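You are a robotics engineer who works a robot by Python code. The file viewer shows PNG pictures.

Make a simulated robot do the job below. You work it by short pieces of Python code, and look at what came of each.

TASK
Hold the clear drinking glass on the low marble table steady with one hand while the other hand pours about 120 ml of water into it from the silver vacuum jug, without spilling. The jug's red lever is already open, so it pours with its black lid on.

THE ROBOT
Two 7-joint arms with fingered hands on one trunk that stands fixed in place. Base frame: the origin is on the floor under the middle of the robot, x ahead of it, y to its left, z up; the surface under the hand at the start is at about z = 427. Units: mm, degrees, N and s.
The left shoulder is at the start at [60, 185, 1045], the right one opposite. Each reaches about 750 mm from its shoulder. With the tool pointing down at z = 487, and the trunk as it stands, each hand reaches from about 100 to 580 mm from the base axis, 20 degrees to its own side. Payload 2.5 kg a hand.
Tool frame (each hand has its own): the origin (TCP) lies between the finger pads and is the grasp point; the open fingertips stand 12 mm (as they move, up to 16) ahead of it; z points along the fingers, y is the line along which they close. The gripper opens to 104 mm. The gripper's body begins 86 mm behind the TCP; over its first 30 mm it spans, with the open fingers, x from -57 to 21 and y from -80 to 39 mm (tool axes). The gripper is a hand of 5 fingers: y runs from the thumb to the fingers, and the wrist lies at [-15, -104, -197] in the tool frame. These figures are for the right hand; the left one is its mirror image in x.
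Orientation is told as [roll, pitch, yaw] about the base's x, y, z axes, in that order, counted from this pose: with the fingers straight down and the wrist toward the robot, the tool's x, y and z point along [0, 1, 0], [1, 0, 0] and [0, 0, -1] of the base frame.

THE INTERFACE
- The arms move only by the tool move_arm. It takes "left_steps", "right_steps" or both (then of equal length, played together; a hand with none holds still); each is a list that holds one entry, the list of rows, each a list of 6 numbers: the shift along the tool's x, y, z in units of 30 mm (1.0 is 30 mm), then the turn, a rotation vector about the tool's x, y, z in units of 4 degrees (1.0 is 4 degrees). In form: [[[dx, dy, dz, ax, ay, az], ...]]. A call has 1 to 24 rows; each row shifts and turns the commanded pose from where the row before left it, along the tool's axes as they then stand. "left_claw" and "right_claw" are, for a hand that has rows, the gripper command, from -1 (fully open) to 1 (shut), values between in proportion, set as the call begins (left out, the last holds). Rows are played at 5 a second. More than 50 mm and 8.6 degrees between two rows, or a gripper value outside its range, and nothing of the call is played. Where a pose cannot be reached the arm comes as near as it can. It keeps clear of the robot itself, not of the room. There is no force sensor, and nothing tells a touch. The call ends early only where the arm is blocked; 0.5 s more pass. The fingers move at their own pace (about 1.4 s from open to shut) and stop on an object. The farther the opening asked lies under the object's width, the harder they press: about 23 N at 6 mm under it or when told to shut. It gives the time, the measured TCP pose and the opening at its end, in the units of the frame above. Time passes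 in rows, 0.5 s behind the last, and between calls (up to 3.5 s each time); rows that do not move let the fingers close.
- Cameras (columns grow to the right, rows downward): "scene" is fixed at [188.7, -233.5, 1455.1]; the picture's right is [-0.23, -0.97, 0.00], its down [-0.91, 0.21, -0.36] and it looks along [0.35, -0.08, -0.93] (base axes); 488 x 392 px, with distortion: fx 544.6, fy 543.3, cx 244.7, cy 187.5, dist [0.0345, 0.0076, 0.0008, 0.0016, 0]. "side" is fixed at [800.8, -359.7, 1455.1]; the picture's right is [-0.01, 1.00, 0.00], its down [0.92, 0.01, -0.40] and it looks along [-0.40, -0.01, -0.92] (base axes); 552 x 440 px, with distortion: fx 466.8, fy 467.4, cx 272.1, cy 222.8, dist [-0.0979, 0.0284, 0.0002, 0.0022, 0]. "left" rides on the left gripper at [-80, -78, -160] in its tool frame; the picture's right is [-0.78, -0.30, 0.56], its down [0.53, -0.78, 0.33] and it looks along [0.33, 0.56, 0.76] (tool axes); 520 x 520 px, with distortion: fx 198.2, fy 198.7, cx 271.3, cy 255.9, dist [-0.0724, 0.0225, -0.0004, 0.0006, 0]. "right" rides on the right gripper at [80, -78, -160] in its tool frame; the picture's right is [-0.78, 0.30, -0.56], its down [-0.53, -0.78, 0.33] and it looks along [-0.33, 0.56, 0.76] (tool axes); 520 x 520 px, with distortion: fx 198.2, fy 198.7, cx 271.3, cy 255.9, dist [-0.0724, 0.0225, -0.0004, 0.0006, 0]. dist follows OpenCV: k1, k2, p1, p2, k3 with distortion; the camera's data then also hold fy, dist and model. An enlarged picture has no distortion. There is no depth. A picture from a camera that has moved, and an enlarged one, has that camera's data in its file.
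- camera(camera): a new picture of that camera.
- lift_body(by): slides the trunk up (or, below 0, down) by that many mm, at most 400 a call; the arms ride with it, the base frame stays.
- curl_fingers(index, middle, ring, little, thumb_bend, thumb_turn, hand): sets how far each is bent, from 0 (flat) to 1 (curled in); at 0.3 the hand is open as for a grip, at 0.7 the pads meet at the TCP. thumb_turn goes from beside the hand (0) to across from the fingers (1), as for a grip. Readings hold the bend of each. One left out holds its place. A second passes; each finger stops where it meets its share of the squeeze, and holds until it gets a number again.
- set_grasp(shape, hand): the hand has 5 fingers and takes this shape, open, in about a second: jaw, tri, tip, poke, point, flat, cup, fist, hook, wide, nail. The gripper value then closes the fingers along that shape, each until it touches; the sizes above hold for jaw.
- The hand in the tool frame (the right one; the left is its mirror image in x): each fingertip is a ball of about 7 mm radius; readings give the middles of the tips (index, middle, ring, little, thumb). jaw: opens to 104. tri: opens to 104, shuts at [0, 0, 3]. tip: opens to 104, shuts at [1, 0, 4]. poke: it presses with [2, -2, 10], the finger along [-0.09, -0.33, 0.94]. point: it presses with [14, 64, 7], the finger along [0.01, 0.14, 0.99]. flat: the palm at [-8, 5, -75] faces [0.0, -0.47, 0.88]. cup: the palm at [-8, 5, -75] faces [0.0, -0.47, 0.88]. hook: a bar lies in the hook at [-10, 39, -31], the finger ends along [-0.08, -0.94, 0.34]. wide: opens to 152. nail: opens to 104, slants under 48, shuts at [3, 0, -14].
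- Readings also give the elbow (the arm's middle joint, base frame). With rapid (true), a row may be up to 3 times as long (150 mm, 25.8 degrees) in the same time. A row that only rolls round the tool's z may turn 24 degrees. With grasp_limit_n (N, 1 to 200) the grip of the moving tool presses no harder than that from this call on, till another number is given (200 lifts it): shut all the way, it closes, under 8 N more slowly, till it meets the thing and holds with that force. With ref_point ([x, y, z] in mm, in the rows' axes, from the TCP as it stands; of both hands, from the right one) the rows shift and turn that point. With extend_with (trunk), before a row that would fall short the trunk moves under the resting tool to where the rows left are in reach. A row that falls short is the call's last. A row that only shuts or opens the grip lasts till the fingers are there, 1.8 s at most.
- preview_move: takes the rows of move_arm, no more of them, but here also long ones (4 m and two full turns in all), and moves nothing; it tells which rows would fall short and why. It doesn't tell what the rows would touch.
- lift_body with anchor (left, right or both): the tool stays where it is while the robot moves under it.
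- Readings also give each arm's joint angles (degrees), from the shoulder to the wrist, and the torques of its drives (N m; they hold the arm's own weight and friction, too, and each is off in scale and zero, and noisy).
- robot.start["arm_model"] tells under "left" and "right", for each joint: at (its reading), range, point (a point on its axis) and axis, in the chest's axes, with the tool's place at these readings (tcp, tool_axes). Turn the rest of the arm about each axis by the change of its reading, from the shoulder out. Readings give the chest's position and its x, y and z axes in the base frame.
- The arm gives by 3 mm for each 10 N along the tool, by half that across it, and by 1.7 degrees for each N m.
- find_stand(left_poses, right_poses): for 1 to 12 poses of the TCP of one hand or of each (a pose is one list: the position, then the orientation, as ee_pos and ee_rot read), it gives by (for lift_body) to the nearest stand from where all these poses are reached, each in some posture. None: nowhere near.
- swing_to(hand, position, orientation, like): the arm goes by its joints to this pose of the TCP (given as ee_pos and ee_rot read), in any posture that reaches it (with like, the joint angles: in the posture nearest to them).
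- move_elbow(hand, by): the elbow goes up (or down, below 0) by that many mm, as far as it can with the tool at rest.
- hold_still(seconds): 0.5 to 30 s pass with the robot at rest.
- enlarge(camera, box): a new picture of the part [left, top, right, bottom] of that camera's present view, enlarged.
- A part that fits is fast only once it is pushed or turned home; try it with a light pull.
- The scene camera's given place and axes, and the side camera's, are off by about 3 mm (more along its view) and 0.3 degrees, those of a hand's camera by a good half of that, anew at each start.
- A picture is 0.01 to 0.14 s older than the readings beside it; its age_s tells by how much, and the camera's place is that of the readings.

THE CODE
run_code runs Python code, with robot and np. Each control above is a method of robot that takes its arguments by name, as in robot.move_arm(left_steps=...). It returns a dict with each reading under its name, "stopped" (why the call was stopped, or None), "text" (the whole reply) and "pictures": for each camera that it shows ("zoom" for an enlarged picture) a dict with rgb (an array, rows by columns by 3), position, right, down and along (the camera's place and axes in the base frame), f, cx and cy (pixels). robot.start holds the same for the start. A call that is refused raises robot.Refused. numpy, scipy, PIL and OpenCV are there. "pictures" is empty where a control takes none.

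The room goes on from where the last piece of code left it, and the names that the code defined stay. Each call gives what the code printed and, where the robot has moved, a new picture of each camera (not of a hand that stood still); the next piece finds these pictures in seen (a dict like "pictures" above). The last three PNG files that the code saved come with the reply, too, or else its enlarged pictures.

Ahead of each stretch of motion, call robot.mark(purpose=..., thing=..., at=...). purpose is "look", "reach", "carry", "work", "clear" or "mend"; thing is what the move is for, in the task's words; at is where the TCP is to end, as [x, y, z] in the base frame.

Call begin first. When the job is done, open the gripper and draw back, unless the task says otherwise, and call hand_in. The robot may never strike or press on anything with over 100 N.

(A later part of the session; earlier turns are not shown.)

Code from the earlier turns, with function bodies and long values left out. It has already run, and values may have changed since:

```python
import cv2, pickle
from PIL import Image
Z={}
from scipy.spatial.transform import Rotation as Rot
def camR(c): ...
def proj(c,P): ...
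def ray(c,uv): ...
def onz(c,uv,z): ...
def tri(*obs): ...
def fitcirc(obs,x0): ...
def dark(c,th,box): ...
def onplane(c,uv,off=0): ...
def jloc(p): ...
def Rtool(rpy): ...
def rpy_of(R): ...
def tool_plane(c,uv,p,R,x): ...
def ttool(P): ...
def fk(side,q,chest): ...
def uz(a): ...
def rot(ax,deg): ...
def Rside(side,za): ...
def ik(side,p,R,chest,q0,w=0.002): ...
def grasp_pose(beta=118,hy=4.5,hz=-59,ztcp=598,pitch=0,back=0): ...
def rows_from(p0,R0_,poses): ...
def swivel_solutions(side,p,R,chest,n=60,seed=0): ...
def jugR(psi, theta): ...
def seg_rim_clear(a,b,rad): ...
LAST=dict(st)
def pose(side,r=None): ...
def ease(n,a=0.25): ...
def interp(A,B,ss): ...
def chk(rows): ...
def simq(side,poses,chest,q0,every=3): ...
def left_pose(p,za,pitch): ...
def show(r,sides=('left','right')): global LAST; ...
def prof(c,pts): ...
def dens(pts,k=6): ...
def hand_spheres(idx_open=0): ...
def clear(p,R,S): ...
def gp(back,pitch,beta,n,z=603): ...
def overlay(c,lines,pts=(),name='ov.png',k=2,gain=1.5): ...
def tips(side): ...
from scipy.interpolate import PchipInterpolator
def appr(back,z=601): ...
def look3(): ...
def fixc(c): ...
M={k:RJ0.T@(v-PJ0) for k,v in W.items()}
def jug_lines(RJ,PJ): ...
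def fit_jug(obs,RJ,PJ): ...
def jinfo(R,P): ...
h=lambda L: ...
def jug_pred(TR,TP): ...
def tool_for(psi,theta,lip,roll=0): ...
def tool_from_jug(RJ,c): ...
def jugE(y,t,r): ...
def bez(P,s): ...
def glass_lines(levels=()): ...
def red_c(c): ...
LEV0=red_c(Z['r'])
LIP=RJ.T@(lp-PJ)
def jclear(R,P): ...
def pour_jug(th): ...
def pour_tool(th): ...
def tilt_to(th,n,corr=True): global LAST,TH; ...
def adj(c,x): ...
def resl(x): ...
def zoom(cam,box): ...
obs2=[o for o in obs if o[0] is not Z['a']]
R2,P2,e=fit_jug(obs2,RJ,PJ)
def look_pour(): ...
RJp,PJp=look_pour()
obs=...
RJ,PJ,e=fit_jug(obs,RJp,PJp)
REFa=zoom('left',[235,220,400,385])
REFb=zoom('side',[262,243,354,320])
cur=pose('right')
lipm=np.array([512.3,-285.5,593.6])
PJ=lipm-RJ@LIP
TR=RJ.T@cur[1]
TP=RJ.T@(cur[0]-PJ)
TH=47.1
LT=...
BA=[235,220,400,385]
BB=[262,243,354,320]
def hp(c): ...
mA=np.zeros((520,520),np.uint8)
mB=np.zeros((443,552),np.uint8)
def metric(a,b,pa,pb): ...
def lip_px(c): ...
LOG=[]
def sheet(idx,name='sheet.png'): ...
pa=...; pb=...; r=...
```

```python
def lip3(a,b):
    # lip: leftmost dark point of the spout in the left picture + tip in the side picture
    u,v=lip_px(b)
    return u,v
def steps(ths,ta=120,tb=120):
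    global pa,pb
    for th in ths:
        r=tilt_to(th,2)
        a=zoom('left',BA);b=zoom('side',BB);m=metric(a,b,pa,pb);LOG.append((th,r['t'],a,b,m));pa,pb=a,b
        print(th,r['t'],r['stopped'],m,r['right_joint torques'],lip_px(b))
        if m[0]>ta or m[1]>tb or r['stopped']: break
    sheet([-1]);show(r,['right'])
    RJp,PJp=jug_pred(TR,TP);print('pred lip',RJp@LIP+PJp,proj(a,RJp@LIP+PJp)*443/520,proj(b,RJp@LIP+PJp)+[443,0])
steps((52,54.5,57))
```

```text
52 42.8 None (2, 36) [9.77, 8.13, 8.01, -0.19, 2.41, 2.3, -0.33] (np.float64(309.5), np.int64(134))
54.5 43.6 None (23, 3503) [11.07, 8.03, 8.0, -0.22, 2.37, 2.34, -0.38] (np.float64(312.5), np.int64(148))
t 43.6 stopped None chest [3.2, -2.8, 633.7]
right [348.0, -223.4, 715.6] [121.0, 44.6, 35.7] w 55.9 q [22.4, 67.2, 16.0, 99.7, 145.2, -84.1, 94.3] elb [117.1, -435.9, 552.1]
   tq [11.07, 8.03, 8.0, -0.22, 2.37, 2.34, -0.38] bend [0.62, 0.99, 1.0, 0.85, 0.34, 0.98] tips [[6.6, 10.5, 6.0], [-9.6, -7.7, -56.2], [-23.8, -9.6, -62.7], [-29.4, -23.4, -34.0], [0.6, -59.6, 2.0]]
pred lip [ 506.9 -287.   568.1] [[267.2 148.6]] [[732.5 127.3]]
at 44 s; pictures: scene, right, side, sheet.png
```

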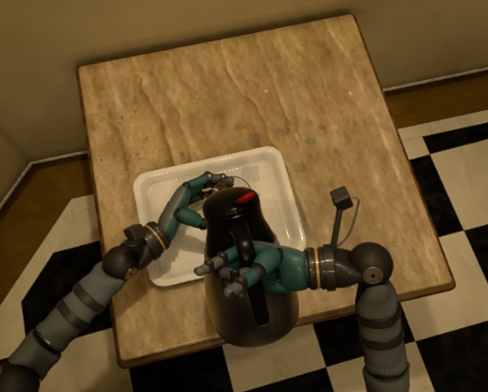

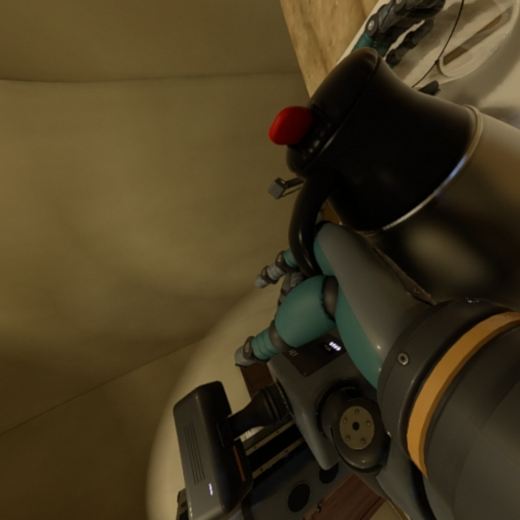

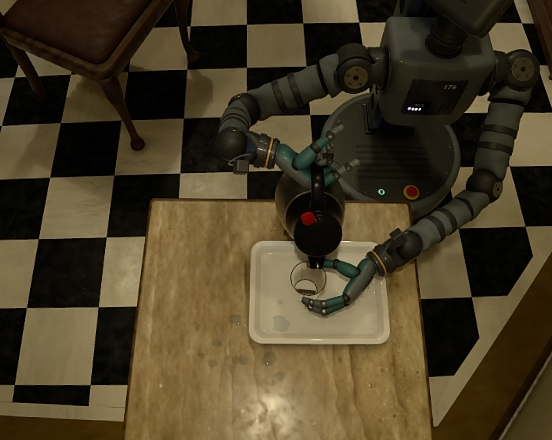

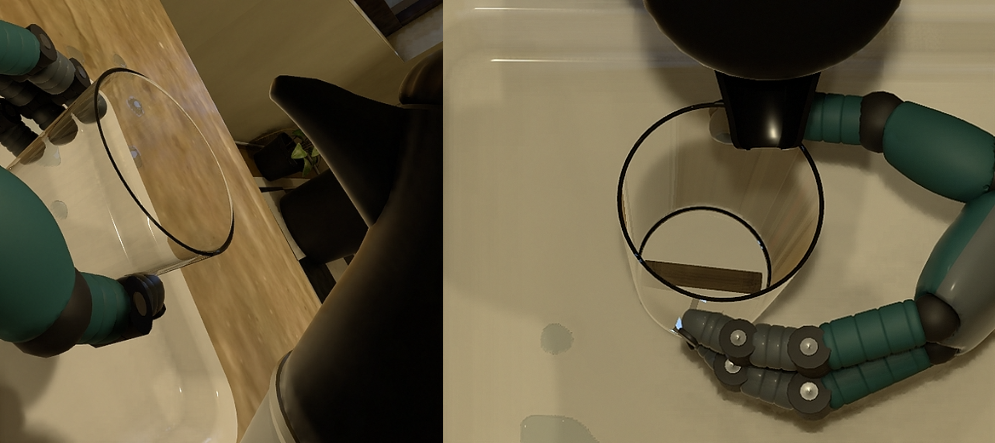

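```python
def lip_px(c):
    g=cv2.GaussianBlur(c['rgb'].astype(np.float32).mean(2),(0,0),1);m=(g<45).astype(np.uint8)
    m[:,362:]=0;m[:,:200]=0;m[260:]=0
    m=cv2.morphologyEx(m,cv2.MORPH_CLOSE,cv2.getStructuringElement(cv2.MORPH_ELLIPSE,(9,9)))
    m=cv2.morphologyEx(m,cv2.MORPH_OPEN,cv2.getStructuringElement(cv2.MORPH_ELLIPSE,(11,11)))
    v,u=np.nonzero(m);vm=v.max();k=(v>vm-9);return np.array([(u[k].min()+u[k].max())/2,vm])
def lip_left(c):
    g=cv2.GaussianBlur(c['rgb'].astype(np.float32).mean(2),(0,0),1);m=(g<42).astype(np.uint8)
    m[:,:190]=0;m[175:]=0
    m=cv2.morphologyEx(m,cv2.MORPH_OPEN,cv2.getStructuringElement(cv2.MORPH_ELLIPSE,(9,9)))
    n,lab,stt,cen=cv2.connectedComponentsWithStats(m);i=1+np.argmax(stt[1:,4]);v,u=np.nonzero(lab==i);um=u.min();k=u<um+3
    return np.array([um-1.5,v[k].mean()+2])
for th,t,a,b,m in [(47,0,REFa,REFb,0)]+LOG:
    print(th,lip_px(b),lip_left(a),tri((b,lip_px(b)),(a,lip_left(a))))
RJp,PJp=look_pour()
```

```text
47 [317. 144.] [386.5 102.1] (array([ 516.3, -281. ,  592.6]), [4.6, 4.6])
49.5 [317. 144.] [366.5 124.4] (array([ 514.1, -280.4,  586. ]), [4.6, 4.6])
52 [319. 144.] [350.5  99.7] (array([ 517.8, -279.1,  587.3]), [1.4, 1.4])
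54.5 [324.5 150. ] [317.5 108. ] (array([ 518.6, -276.3,  580.4]), [0.4, 0.4])
jug yaw,tilt,roll [-3.9 54.5 -0.5] base [ 278.2 -275.4  497.8] lowest [ 318.2 -278.1  441.7] lip [ 508.7 -287.3  570.5]
LIP [ 506.9 -287.   568.1]
lever [ 17.5 158.6] [ 96.8 135. ]
at 44 s; pictures: ov_a.png, ov_b.png, ov_c.png
```

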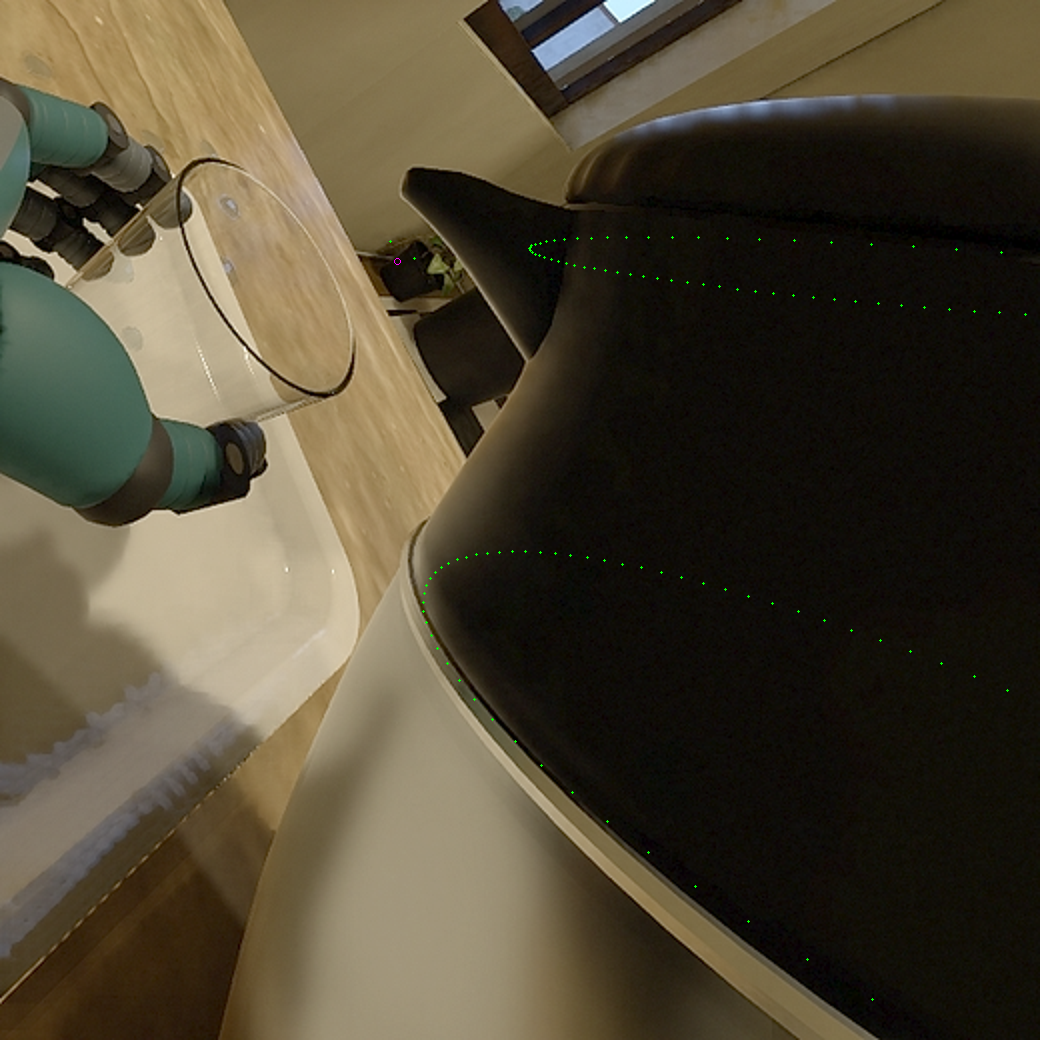

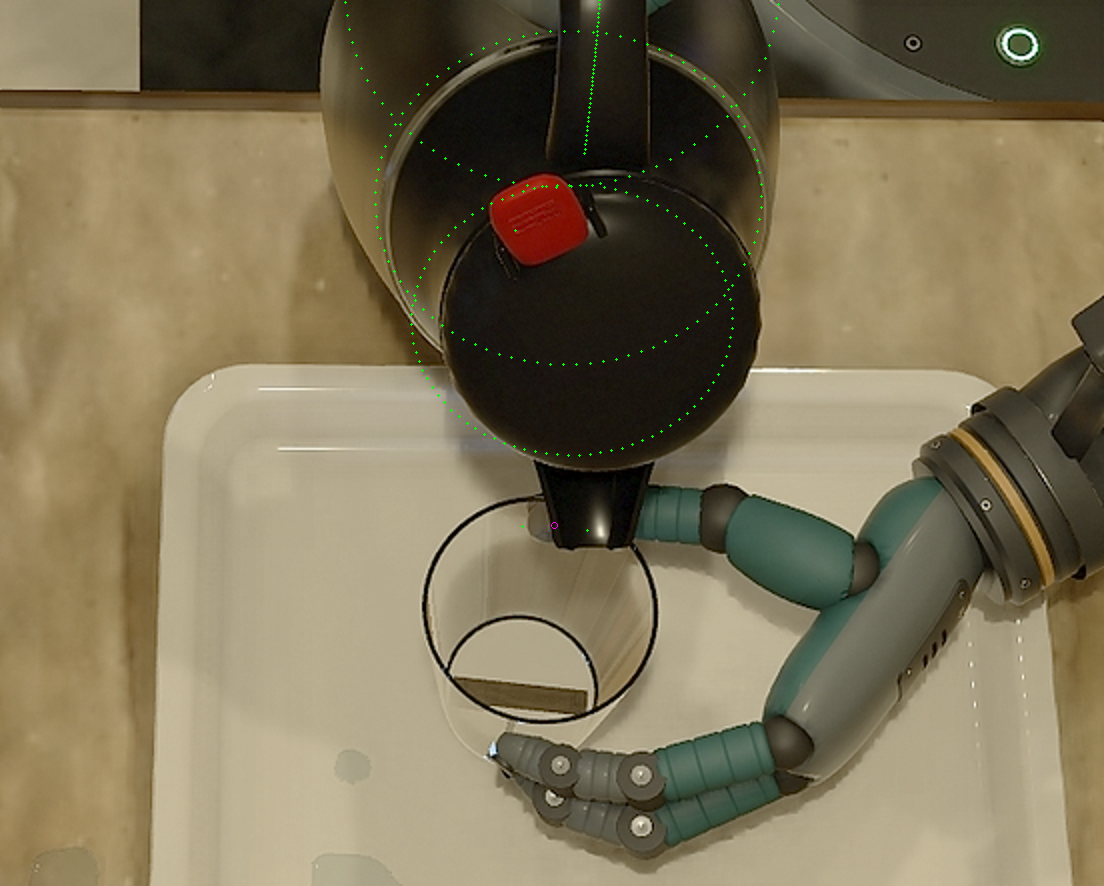

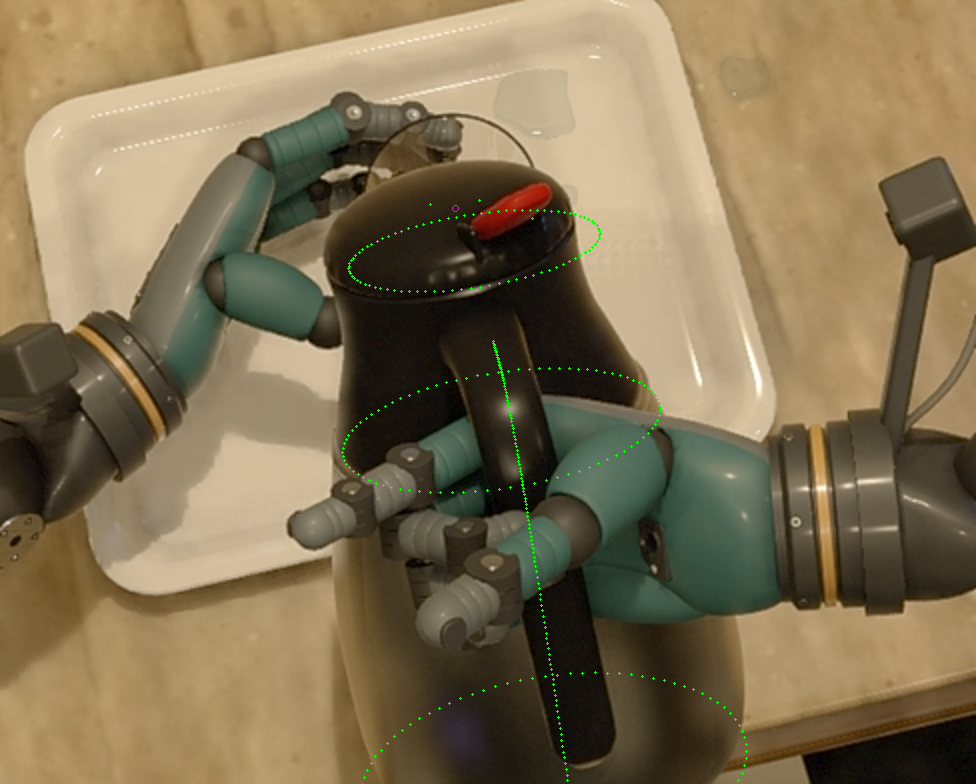

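```python
obs=[(Z['b'],'lever',h((539,219))),(Z['c'],'lever',red_c(Z['c'])),(Z['b'],'sR',h((630,545))),(Z['b'],'sL',h((556,542))),(Z['a'],'sR',h((413,169))),(Z['a'],'lip',h((401,190))),
 (Z['b'],'ring',h([(387,230),(402,140),(460,72),(540,40),(690,58),(745,115),(768,210),(410,312)])),(Z['a'],'ring',h([(408,580),(440,665),(520,770),(650,895),(800,1020)])),(Z['c'],'htip',h((586,762)))]
RJ,PJ,e=fit_jug(obs,RJp,PJp);print(e);jinfo(RJ,PJ);print(RJ@LIP+PJ,jclear(RJ,PJ))
lipm=tri((Z['b'],h((593,547))),(Z['a'],h((401,190))));print(lipm)
cur=pose('right');print((RJ.T@cur[1])*100,TR*100)
```

```text
2.058176788432928
jug yaw,tilt,roll [ 0.3 49.3 -0.8] base [ 291.4 -282.4  485.2] lowest [ 336.4 -282.2  432.9] lip [ 514.5 -276.2  578.5]
[ 513.  -276.1  575.9] [ 7. 22. 35. 39.]
(array([ 518. , -276.4,  580.3]), [0.0, 0.0])
[[  5.2  91.1 -40.9]
 [ -8.5  41.2  90.7]
 [ 99.5  -1.3   9.9]] [[ -3.6  89.  -45.4]
 [ -2.1  45.4  89.1]
 [ 99.9   4.2   0.3]]
at 44 s; pictures: none, as the robot has not moved
```

```python
for sel in ([0,1,2,3,4,5,6],[0,1,2,3,4,5,6,8],[0,1,2,3,4,5,7]):
    R2,P2,e=fit_jug([obs[i] for i in sel],RJ,PJ);print(sel,round(e,2));jinfo(R2,P2);print('   ',R2@LIP+P2,jclear(R2,P2))
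R2,P2,e=fit_jug(obs[:7],RJ,PJ)
Z['d']=zoom('left',[290,330,520,520]);Z['e']=zoom('side',[250,130,380,280])
overlay(Z['d'],jug_lines(R2,P2),[],'ov_d.png');overlay(Z['e'],jug_lines(R2,P2),[],'ov_e.png')
```

```text
[0, 1, 2, 3, 4, 5, 6] 0.69
jug yaw,tilt,roll [ 1.1 49.8 -0.2] base [ 293.9 -283.6  494.5] lowest [ 338.5 -282.7  441.9] lip [ 517.9 -276.8  585.9]
    [ 516.3 -276.7  583.3] [16. 27. 36. 41.]
[0, 1, 2, 3, 4, 5, 6, 8] 0.78
jug yaw,tilt,roll [ 0.3 49.9 -0.3] base [ 293.9 -281.8  495.2] lowest [ 338.4 -281.6  442.5] lip [ 518.2 -277.6  586. ]
    [ 516.6 -277.5  583.5] [16. 27. 37. 41.]
[0, 1, 2, 3, 4, 5, 7] 1.99
jug yaw,tilt,roll [ 2.  45.7 -3.8] base [ 301.5 -300.6  474.2] lowest [ 349.  -292.8  424.7] lip [ 517.3 -275.6  580.7]
    [ 516.  -275.8  578.1] [-1. 10. 30. 34.]
at 44 s; pictures: ov_d.png, ov_e.png
```

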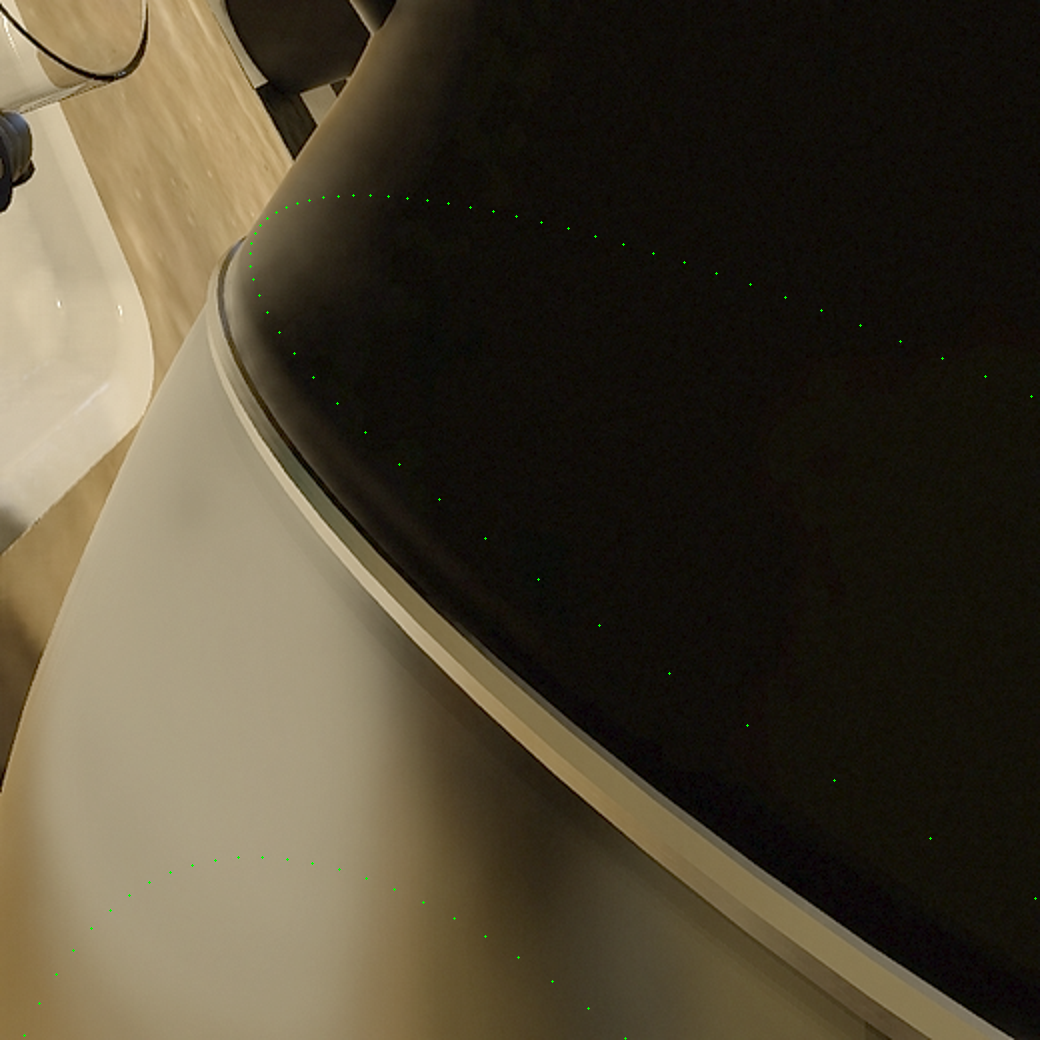

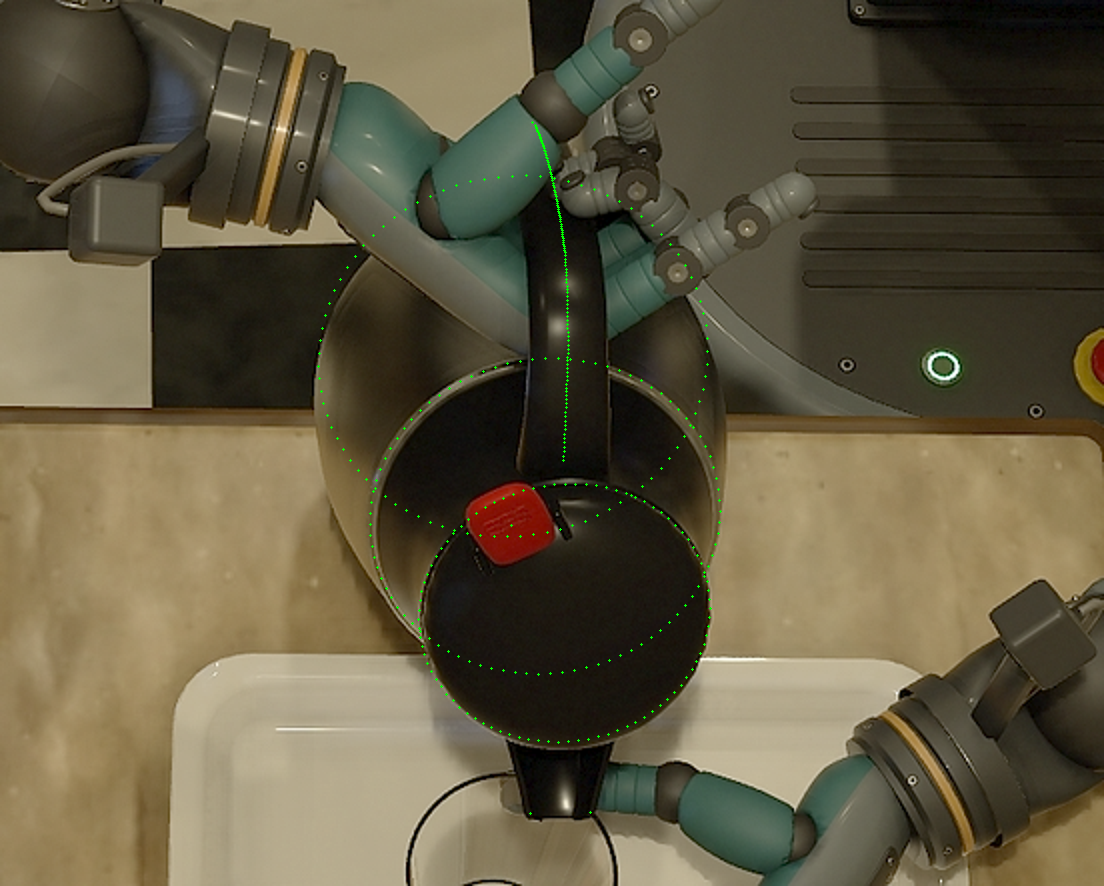

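```python
cur=pose('right');RJ=R2;PJ=lipm[0]-RJ@LIP
TR=RJ.T@cur[1];TP=RJ.T@(cur[0]-PJ);TH=49.8;PSI=0.5
LT=np.array([(8.7,70,722),(16,42,704),(24,26,678),(32,21,650),(40,19,622),(47,16,596),(50,16,586),(55,16,570),(61,15,556),(70,14,552),(80,14,552),(95,14,555)])
fl=PchipInterpolator(LT[:,0],LT[:,1:])
mB=np.zeros((443,552),np.uint8);cv2.ellipse(mB,(275,186),(55,13),0,0,360,1,-1)
mA=np.zeros((520,520),np.uint8);cv2.fillPoly(mA,[np.array([(135,130),(170,125),(205,165),(240,245),(235,278),(200,260),(150,200)]),np.array([(110,180),(135,215),(185,285),(110,305),(85,235)])],1)
def steps(ths,ta=120,tb=120,n=2):
    global pa,pb
    for th in ths:
        r=tilt_to(th,n)
        a=zoom('left',BA);b=zoom('side',BB);m=metric(a,b,pa,pb);LOG.append((th,r['t'],a,b,m));pa,pb=a,b
        try: L=tri((b,lip_px(b)),(a,lip_left(a)))
        except Exception as ex: L=None
        RJp,PJp=jug_pred(TR,TP)
        print(th,r['t'],r['stopped'],m,r['right_joint torques'][-1],'lip',L,'pred',RJp@LIP+PJp)
        if m[0]>ta or m[1]>tb or r['stopped']: break
        if L is not None and np.linalg.norm(L[0]-(RJp@LIP+PJp))>9: print('lip off');break
    sheet([-1]);show(r,['right'])
steps((52.3,54.8,57.3))
```

```text
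52.3 44.3 None (433, 128) -0.39 lip (array([ 510.8, -279.9,  579.2]), [5.3, 5.3]) pred [ 508.5 -289.   578.3]
t 44.3 stopped None chest [3.1, -2.9, 633.8]
right [345.8, -233.1, 721.2] [123.4, 46.5, 36.2] w 55.9 q [20.4, 68.3, 19.1, 98.7, 146.0, -85.5, 97.0] elb [109.1, -439.5, 550.4]
   tq [10.46, 8.03, 8.19, -0.09, 2.38, 2.33, -0.39] bend [0.62, 0.99, 1.0, 0.85, 0.34, 0.98] tips [[6.6, 10.5, 6.0], [-9.6, -7.7, -56.2], [-23.8, -9.6, -62.7], [-29.4, -23.4, -34.0], [0.6, -59.6, 2.0]]
at 44 s; pictures: scene, right, side, sheet.png
```

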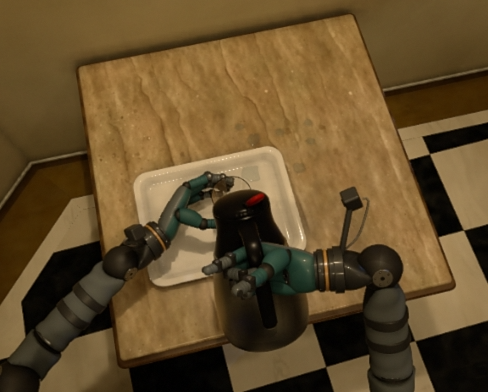

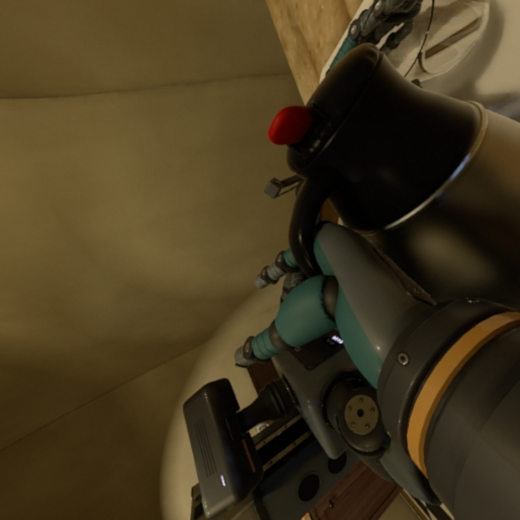

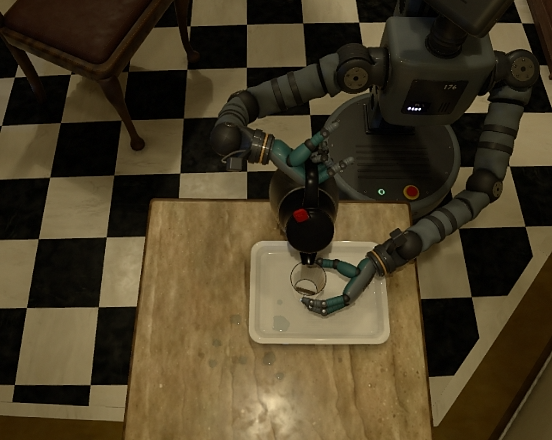

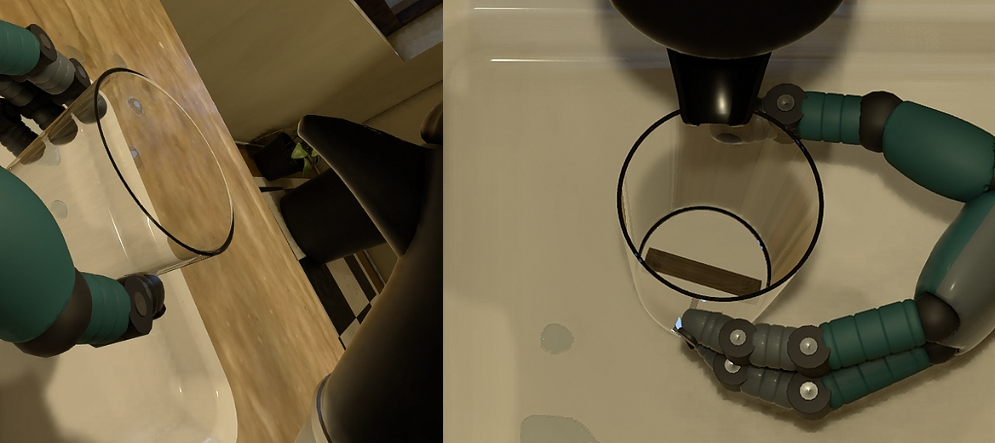

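```python
a,b=LOG[-1][2:4];print(tri((b,(276,124)),(a,(350,145.5))))
def lip_px(c):
    g=cv2.GaussianBlur(c['rgb'].astype(np.float32).mean(2),(0,0),1);m=(g<24).astype(np.uint8)
    m[:,345:]=0;m[:,:200]=0;m[260:]=0
    m=cv2.morphologyEx(m,cv2.MORPH_OPEN,cv2.getStructuringElement(cv2.MORPH_ELLIPSE,(9,9)))
    n,lab,stt,cen=cv2.connectedComponentsWithStats(m);i=1+np.argmax(stt[1:,4]);v,u=np.nonzero(lab==i)
    vm=v.max();k=(v>vm-9);return np.array([(u[k].min()+u[k].max())/2,vm+1])
def align(x,ref,mask):
    w=np.eye(2,3,dtype=np.float32)
    try: cv2.findTransformECC(ref,x,w,cv2.MOTION_EUCLIDEAN,(3,30,1e-4),mask,3)
    except Exception: pass
    return cv2.warpAffine(x,w,(x.shape[1],x.shape[0]),flags=cv2.INTER_LINEAR+cv2.WARP_INVERSE_MAP)
def metric(a,b,pa,pb):
    ha,hpa=hp(a),hp(pa);ha=align(ha,hpa,cv2.dilate(mA,np.ones((15,15),np.uint8)))
    k=np.ones((3,3),np.uint8);d=np.maximum(ha-cv2.dilate(hpa,k),cv2.erode(hpa,k)-ha)[mA>0]
    hb,hpb=hp(b),hp(pb);e=np.maximum(hb-cv2.dilate(hpb,k),cv2.erode(hpb,k)-hb)[mB>0]
    return int((d>0.025).sum()),int((e>0.03).sum())
prev=(REFa,REFb)
for th,t,a,b,m in LOG:
    print(th,metric(a,b,*prev),lip_px(b),lip_left(a),tri((b,lip_px(b)),(a,lip_left(a))));prev=(a,b)
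```

```text
(array([ 509.7, -292.5,  579. ]), [0.3, 0.3])
49.5 (99, 166) [302. 124.] [366.5 124.4] (array([ 511.2, -284.4,  586.6]), [0.7, 0.7])
52 (74, 145) [313. 136.] [350.5  99.7] (array([ 516.6, -280.6,  587.5]), [0.2, 0.2])
54.5 (63, 447) [306. 150.] [317.5 108. ] (array([ 519.5, -282.2,  579.4]), [0.7, 0.7])
52.3 (457, 124) [273.5 126. ] [350.5 151.7] (array([ 509.2, -293.5,  577.8]), [0.5, 0.5])
at 44 s; pictures: none, as the robot has not moved
```

```python
def relip():
    global TP
    a,b=LOG[-1][2:4];L,e=tri((b,lip_px(b)),(a,lip_left(a)));RJp,PJp=jug_pred(TR,TP);d=L-(RJp@LIP+PJp)
    if max(e)<2 and np.linalg.norm(d)<8: TP=TP-RJp.T@d*0.8
    print('relip',L,e,d)
relip()
steps((55,),1e9,1e9)
```

```text
relip [ 509.2 -293.5  577.8] [0.5, 0.5] [ 0.8 -4.4 -0.5]
55 45.2 None (109, 9) -0.23 lip (array([ 508.6, -285.3,  571. ]), [0.3, 0.3]) pred [ 510.  -289.1  570.9]
t 45.2 stopped None chest [2.8, -2.8, 632.1]
right [352.6, -230.9, 721.2] [125.6, 48.5, 38.3] w 55.8 q [25.2, 67.5, 15.2, 97.3, 145.0, -86.9, 100.1] elb [119.1, -439.1, 552.9]
   tq [10.08, 7.55, 8.33, 0.21, 2.44, 2.21, -0.23] bend [0.62, 0.99, 1.0, 0.85, 0.34, 0.98] tips [[6.6, 10.5, 6.0], [-9.6, -7.7, -56.2], [-23.8, -9.6, -62.7], [-29.4, -23.4, -34.0], [0.6, -59.6, 2.0]]
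at 45 s; pictures: scene, right, side, sheet.png
```

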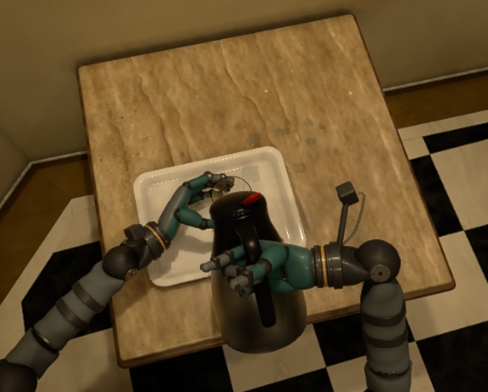

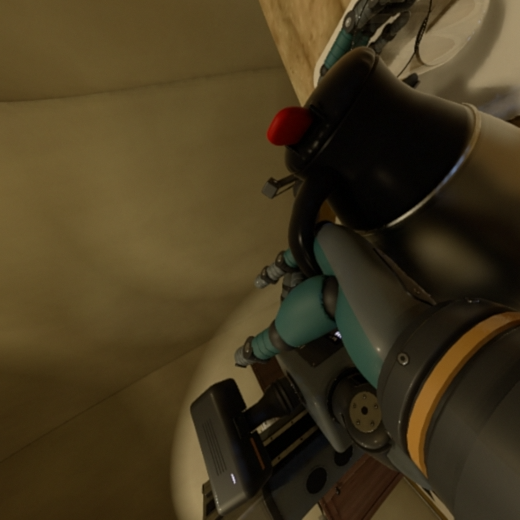

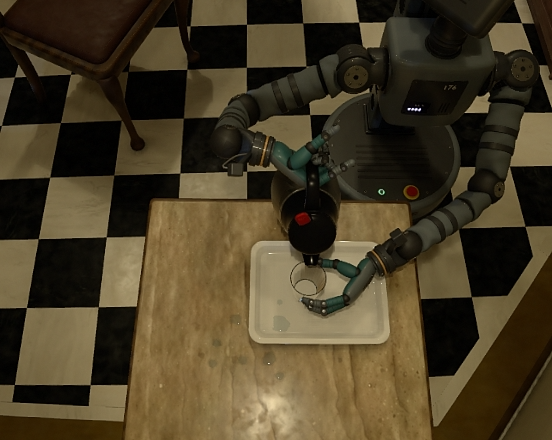

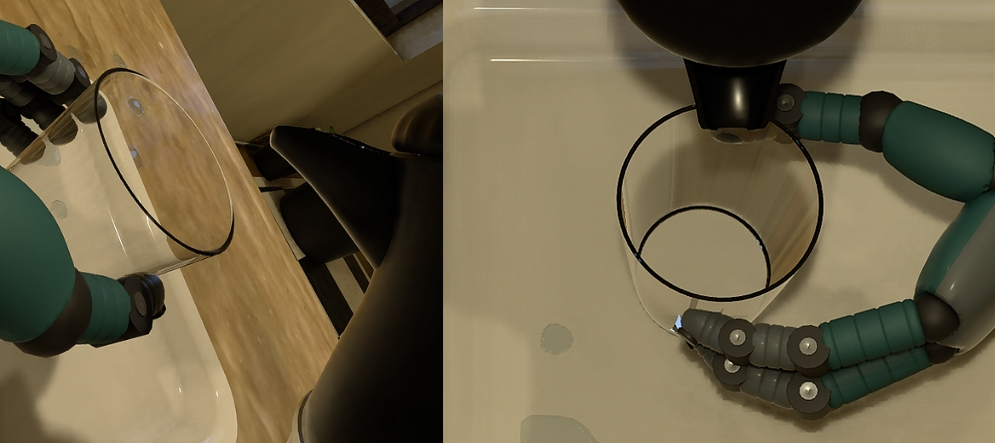

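```python
def tilt_to(th,n,shift=(0,0,0)):
    global TH,LAST
    p0=pour_tool(TH);ps=[]
    for s in (ease(n) if n>2 else np.arange(1,n+1)/n):
        p,R=pour_tool(TH+(th-TH)*s);ps.append((p+np.array(shift)*s,R))
    r=robot.move_arm(right_steps=[rows_from(*p0,ps)]);TH=th;LAST=r;return r
def snap(th=None):
    a=zoom('left',BA);b=zoom('side',BB);LOG.append((TH,LAST['t'],a,b,None))
    try: L=tri((b,lip_px(b)),(a,lip_left(a)))
    except Exception: L=None
    RJp,PJp=jug_pred(TR,TP)
    print('TH',TH,'t',LAST['t'],LAST['stopped'],'tq',LAST['right_joint torques'],'lip',L,'pred',RJp@LIP+PJp,'tilt',round(Rot.from_matrix(RJp).as_euler('ZYX',degrees=True)[1],1),'left',LAST['left_ee_pos'],LAST['left_gripper_width'])
tilt_to(57.5,2,(0,-2.5,0));snap();sheet([-1])
```

```text
TH 57.5 t 46.6 None tq [10.32, 7.19, 8.39, 0.0, 2.4, 2.27, -0.13] lip (array([ 511.2, -290.4,  566.2]), [1.3, 1.3]) pred [ 508.8 -292.8  562.2] tilt 57.6 left [525.1, -287.3, 503.3] 61.3
at 47 s; pictures: scene, right, side, sheet.png
```

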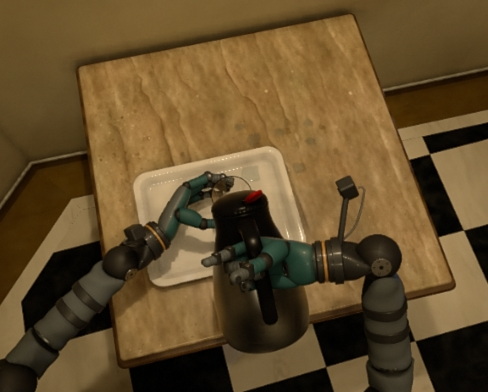

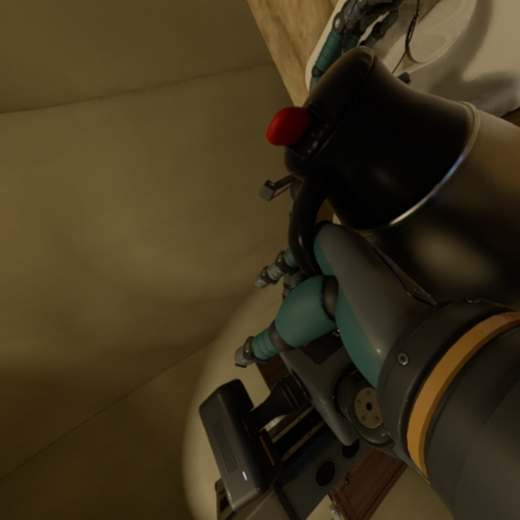

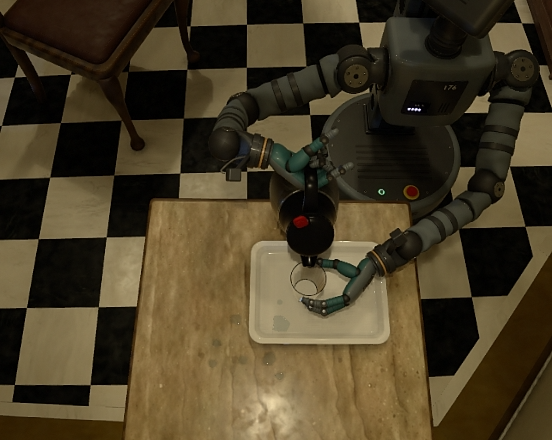

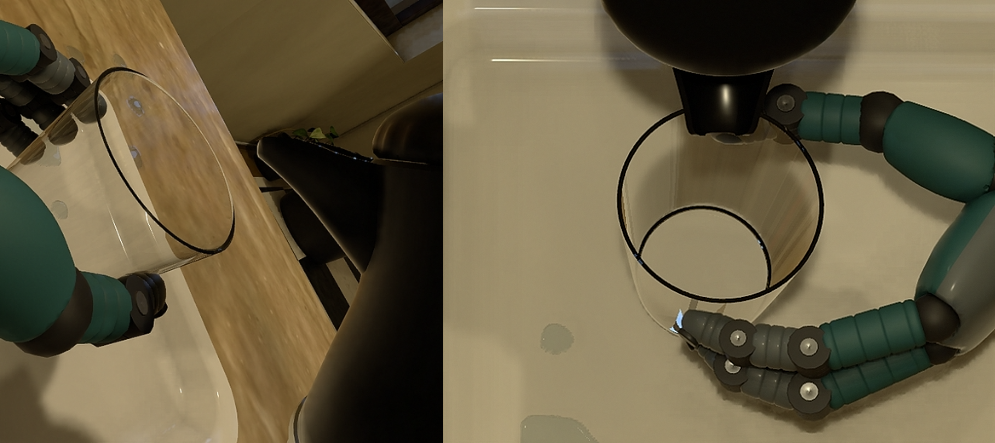

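```python
tilt_to(60,2);snap();sheet([-1])
```

```text
TH 60 t 47.5 None tq [10.15, 7.0, 8.21, 0.12, 2.5, 2.08, 0.02] lip (array([ 507.1, -297.8,  586.6]), [11.0, 11.0]) pred [ 508.3 -293.3  556.7] tilt 60.2 left [525.0, -287.4, 503.3] 61.3
at 47 s; pictures: scene, right, side, sheet.png
```

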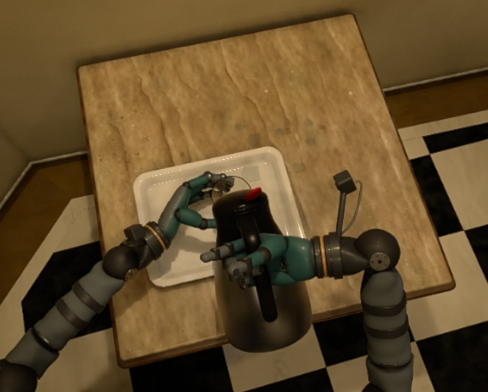

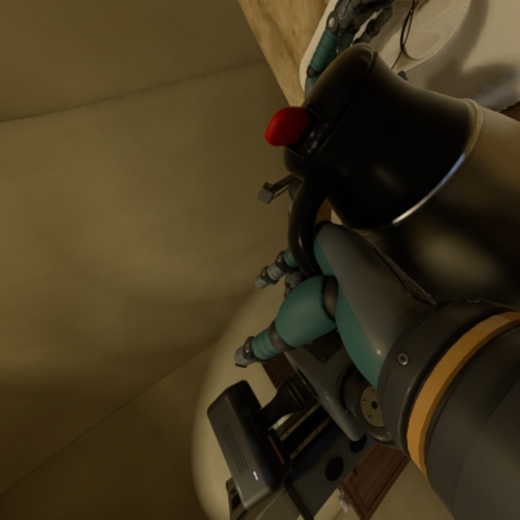

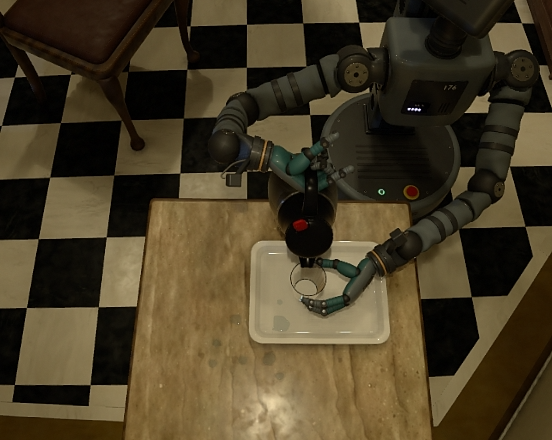

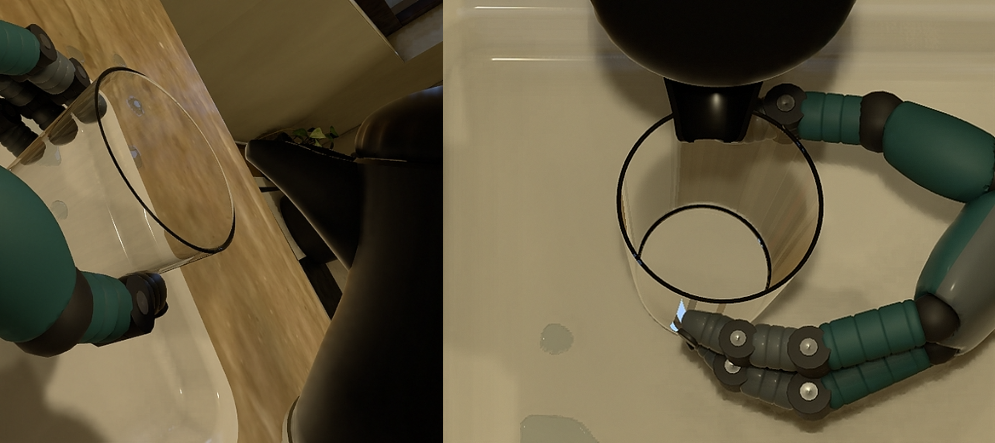

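```python
def lip_left(c):
    g=cv2.GaussianBlur(c['rgb'].astype(np.float32).mean(2),(0,0),1);m=(g<40).astype(np.uint8)
    m[:,:200]=0;m[215:]=0
    m=cv2.morphologyEx(m,cv2.MORPH_OPEN,cv2.getStructuringElement(cv2.MORPH_ELLIPSE,(9,9)))
    n,lab,stt,cen=cv2.connectedComponentsWithStats(m);i=1+np.argmax(stt[1:,4]);v,u=np.nonzero(lab==i);um=u.min();k=u<um+3
    return np.array([um-1.5,v[k].mean()+2])
tilt_to(62.3,2,(0,2,0));snap();sheet([-1])
```

```text
TH 62.3 t 48.4 None tq [11.28, 6.12, 7.84, -0.31, 2.39, 2.1, 0.08] lip (array([ 501.8, -285.6,  563.8]), [8.9, 8.9]) pred [ 509.1 -290.3  554.1] tilt 62.4 left [525.0, -287.5, 503.4] 61.3
at 48 s; pictures: scene, right, side, sheet.png
```

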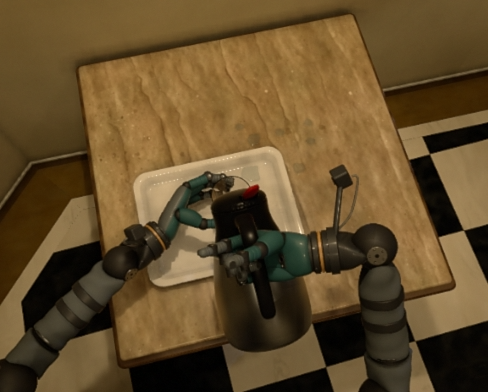

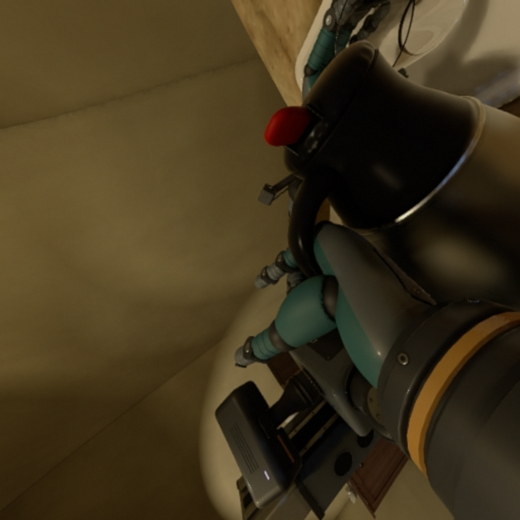

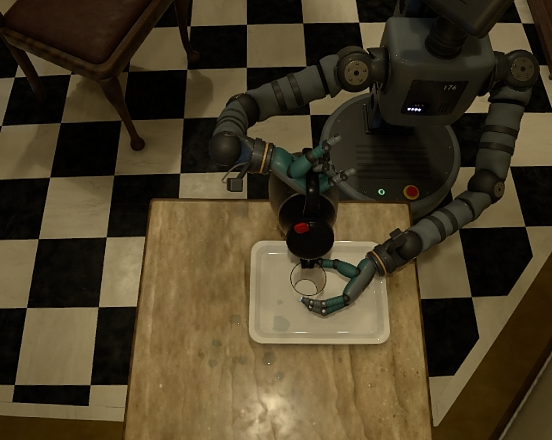

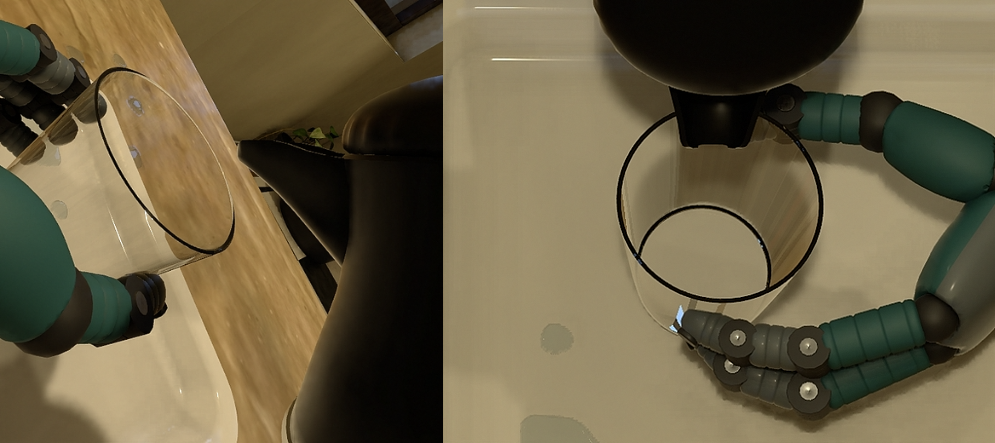

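```python
def man(ua,ub,i=-1):
    a,b=LOG[i][2:4];return tri((a,np.array(ua)*520/443),(b,np.array(ub)-[443,0]))
print(man((239,158),(716,146)))
tilt_to(64.5,2,(-1,1,0));snap();sheet([-1])
```

```text
(array([ 510.2, -292.1,  556.8]), [0.1, 0.1])
TH 64.5 t 49.2 None tq [10.93, 6.08, 8.09, -0.53, 2.41, 1.99, 0.06] lip (array([ 501.6, -281.2,  563.9]), [8.5, 8.5]) pred [ 507.7 -288.2  553.5] tilt 64.5 left [525.0, -287.4, 503.3] 61.3
at 49 s; pictures: scene, right, side, sheet.png
```

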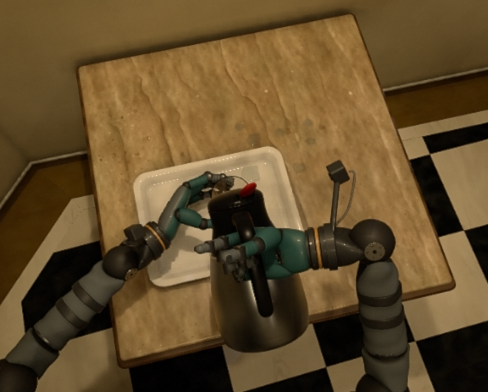

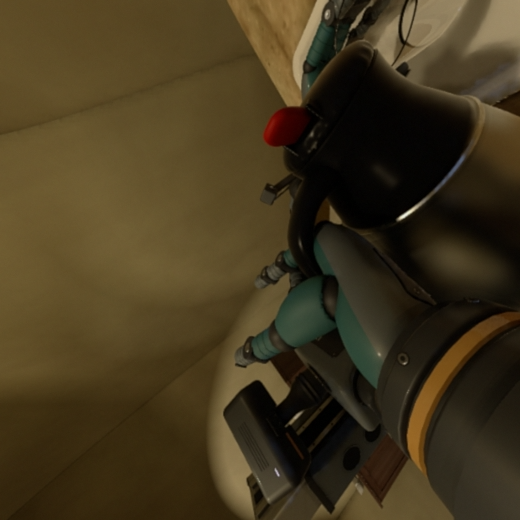

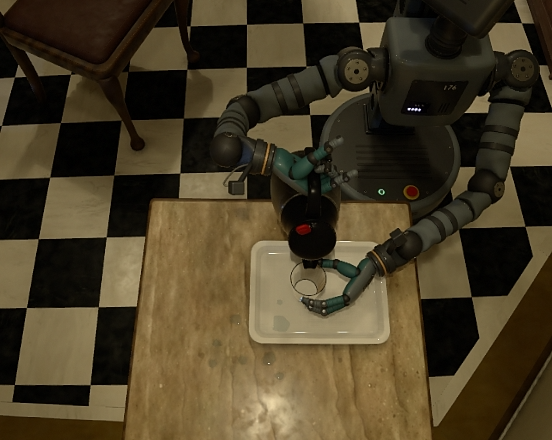

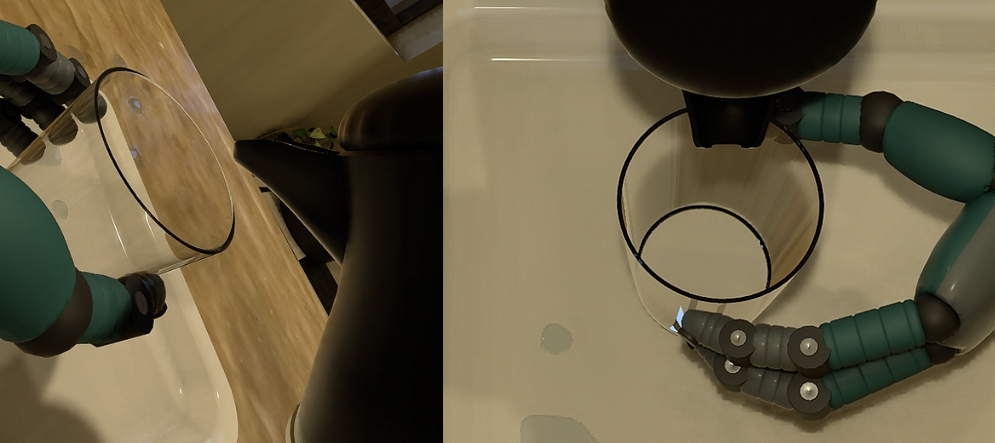

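```python
tilt_to(66.7,2,(0,-1,0));snap();sheet([-1])
```

```text
TH 66.7 t 50.2 None tq [11.37, 5.31, 8.28, -0.25, 2.45, 2.11, 0.18] lip (array([ 502.9, -283.7,  562.4]), [8.4, 8.4]) pred [ 507.1 -289.4  550.9] tilt 67.0 left [525.0, -287.4, 503.3] 61.3
at 50 s; pictures: scene, right, side, sheet.png
```

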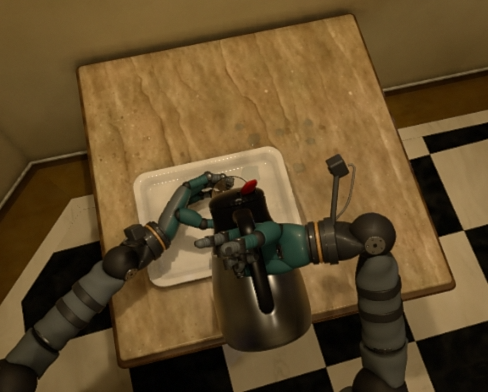

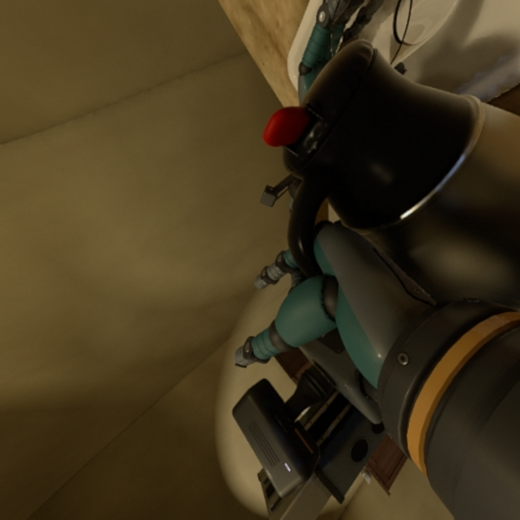

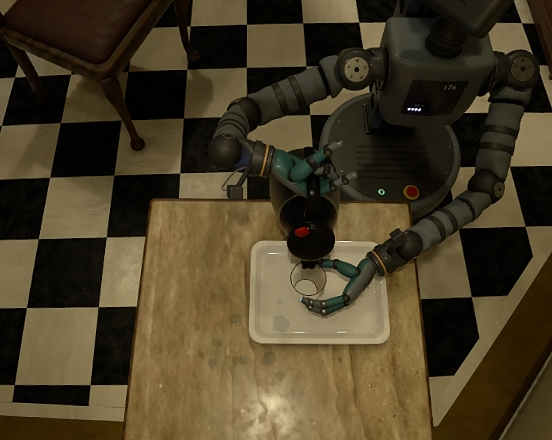

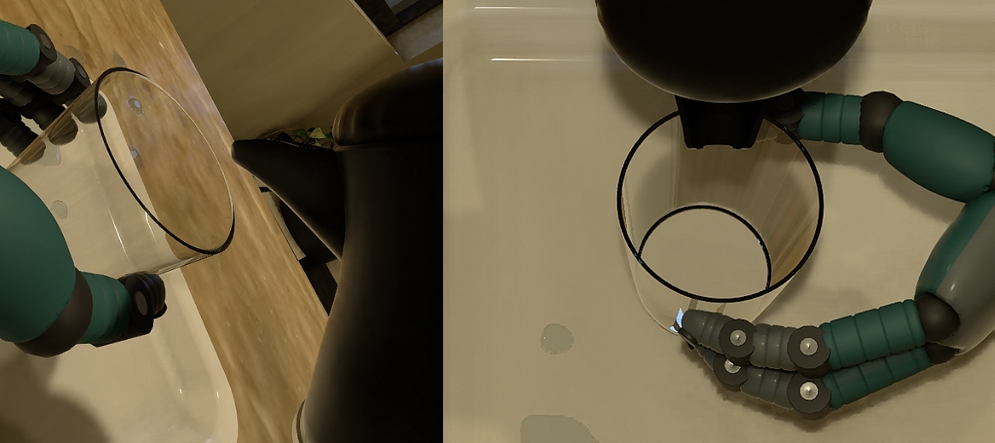

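```python
print(man((232,155),(723,148)))
tilt_to(68.9,2);snap();sheet([-1])
```

```text
(array([ 511.1, -289.4,  556.3]), [0.4, 0.4])
TH 68.9 t 51.1 None tq [11.44, 5.14, 8.15, 0.38, 2.45, 2.14, 0.17] lip (array([ 504.6, -282.5,  560.7]), [7.4, 7.4]) pred [ 509.3 -288.   548.6] tilt 69.1 left [525.1, -287.4, 503.4] 61.2
at 51 s; pictures: scene, right, side, sheet.png
```

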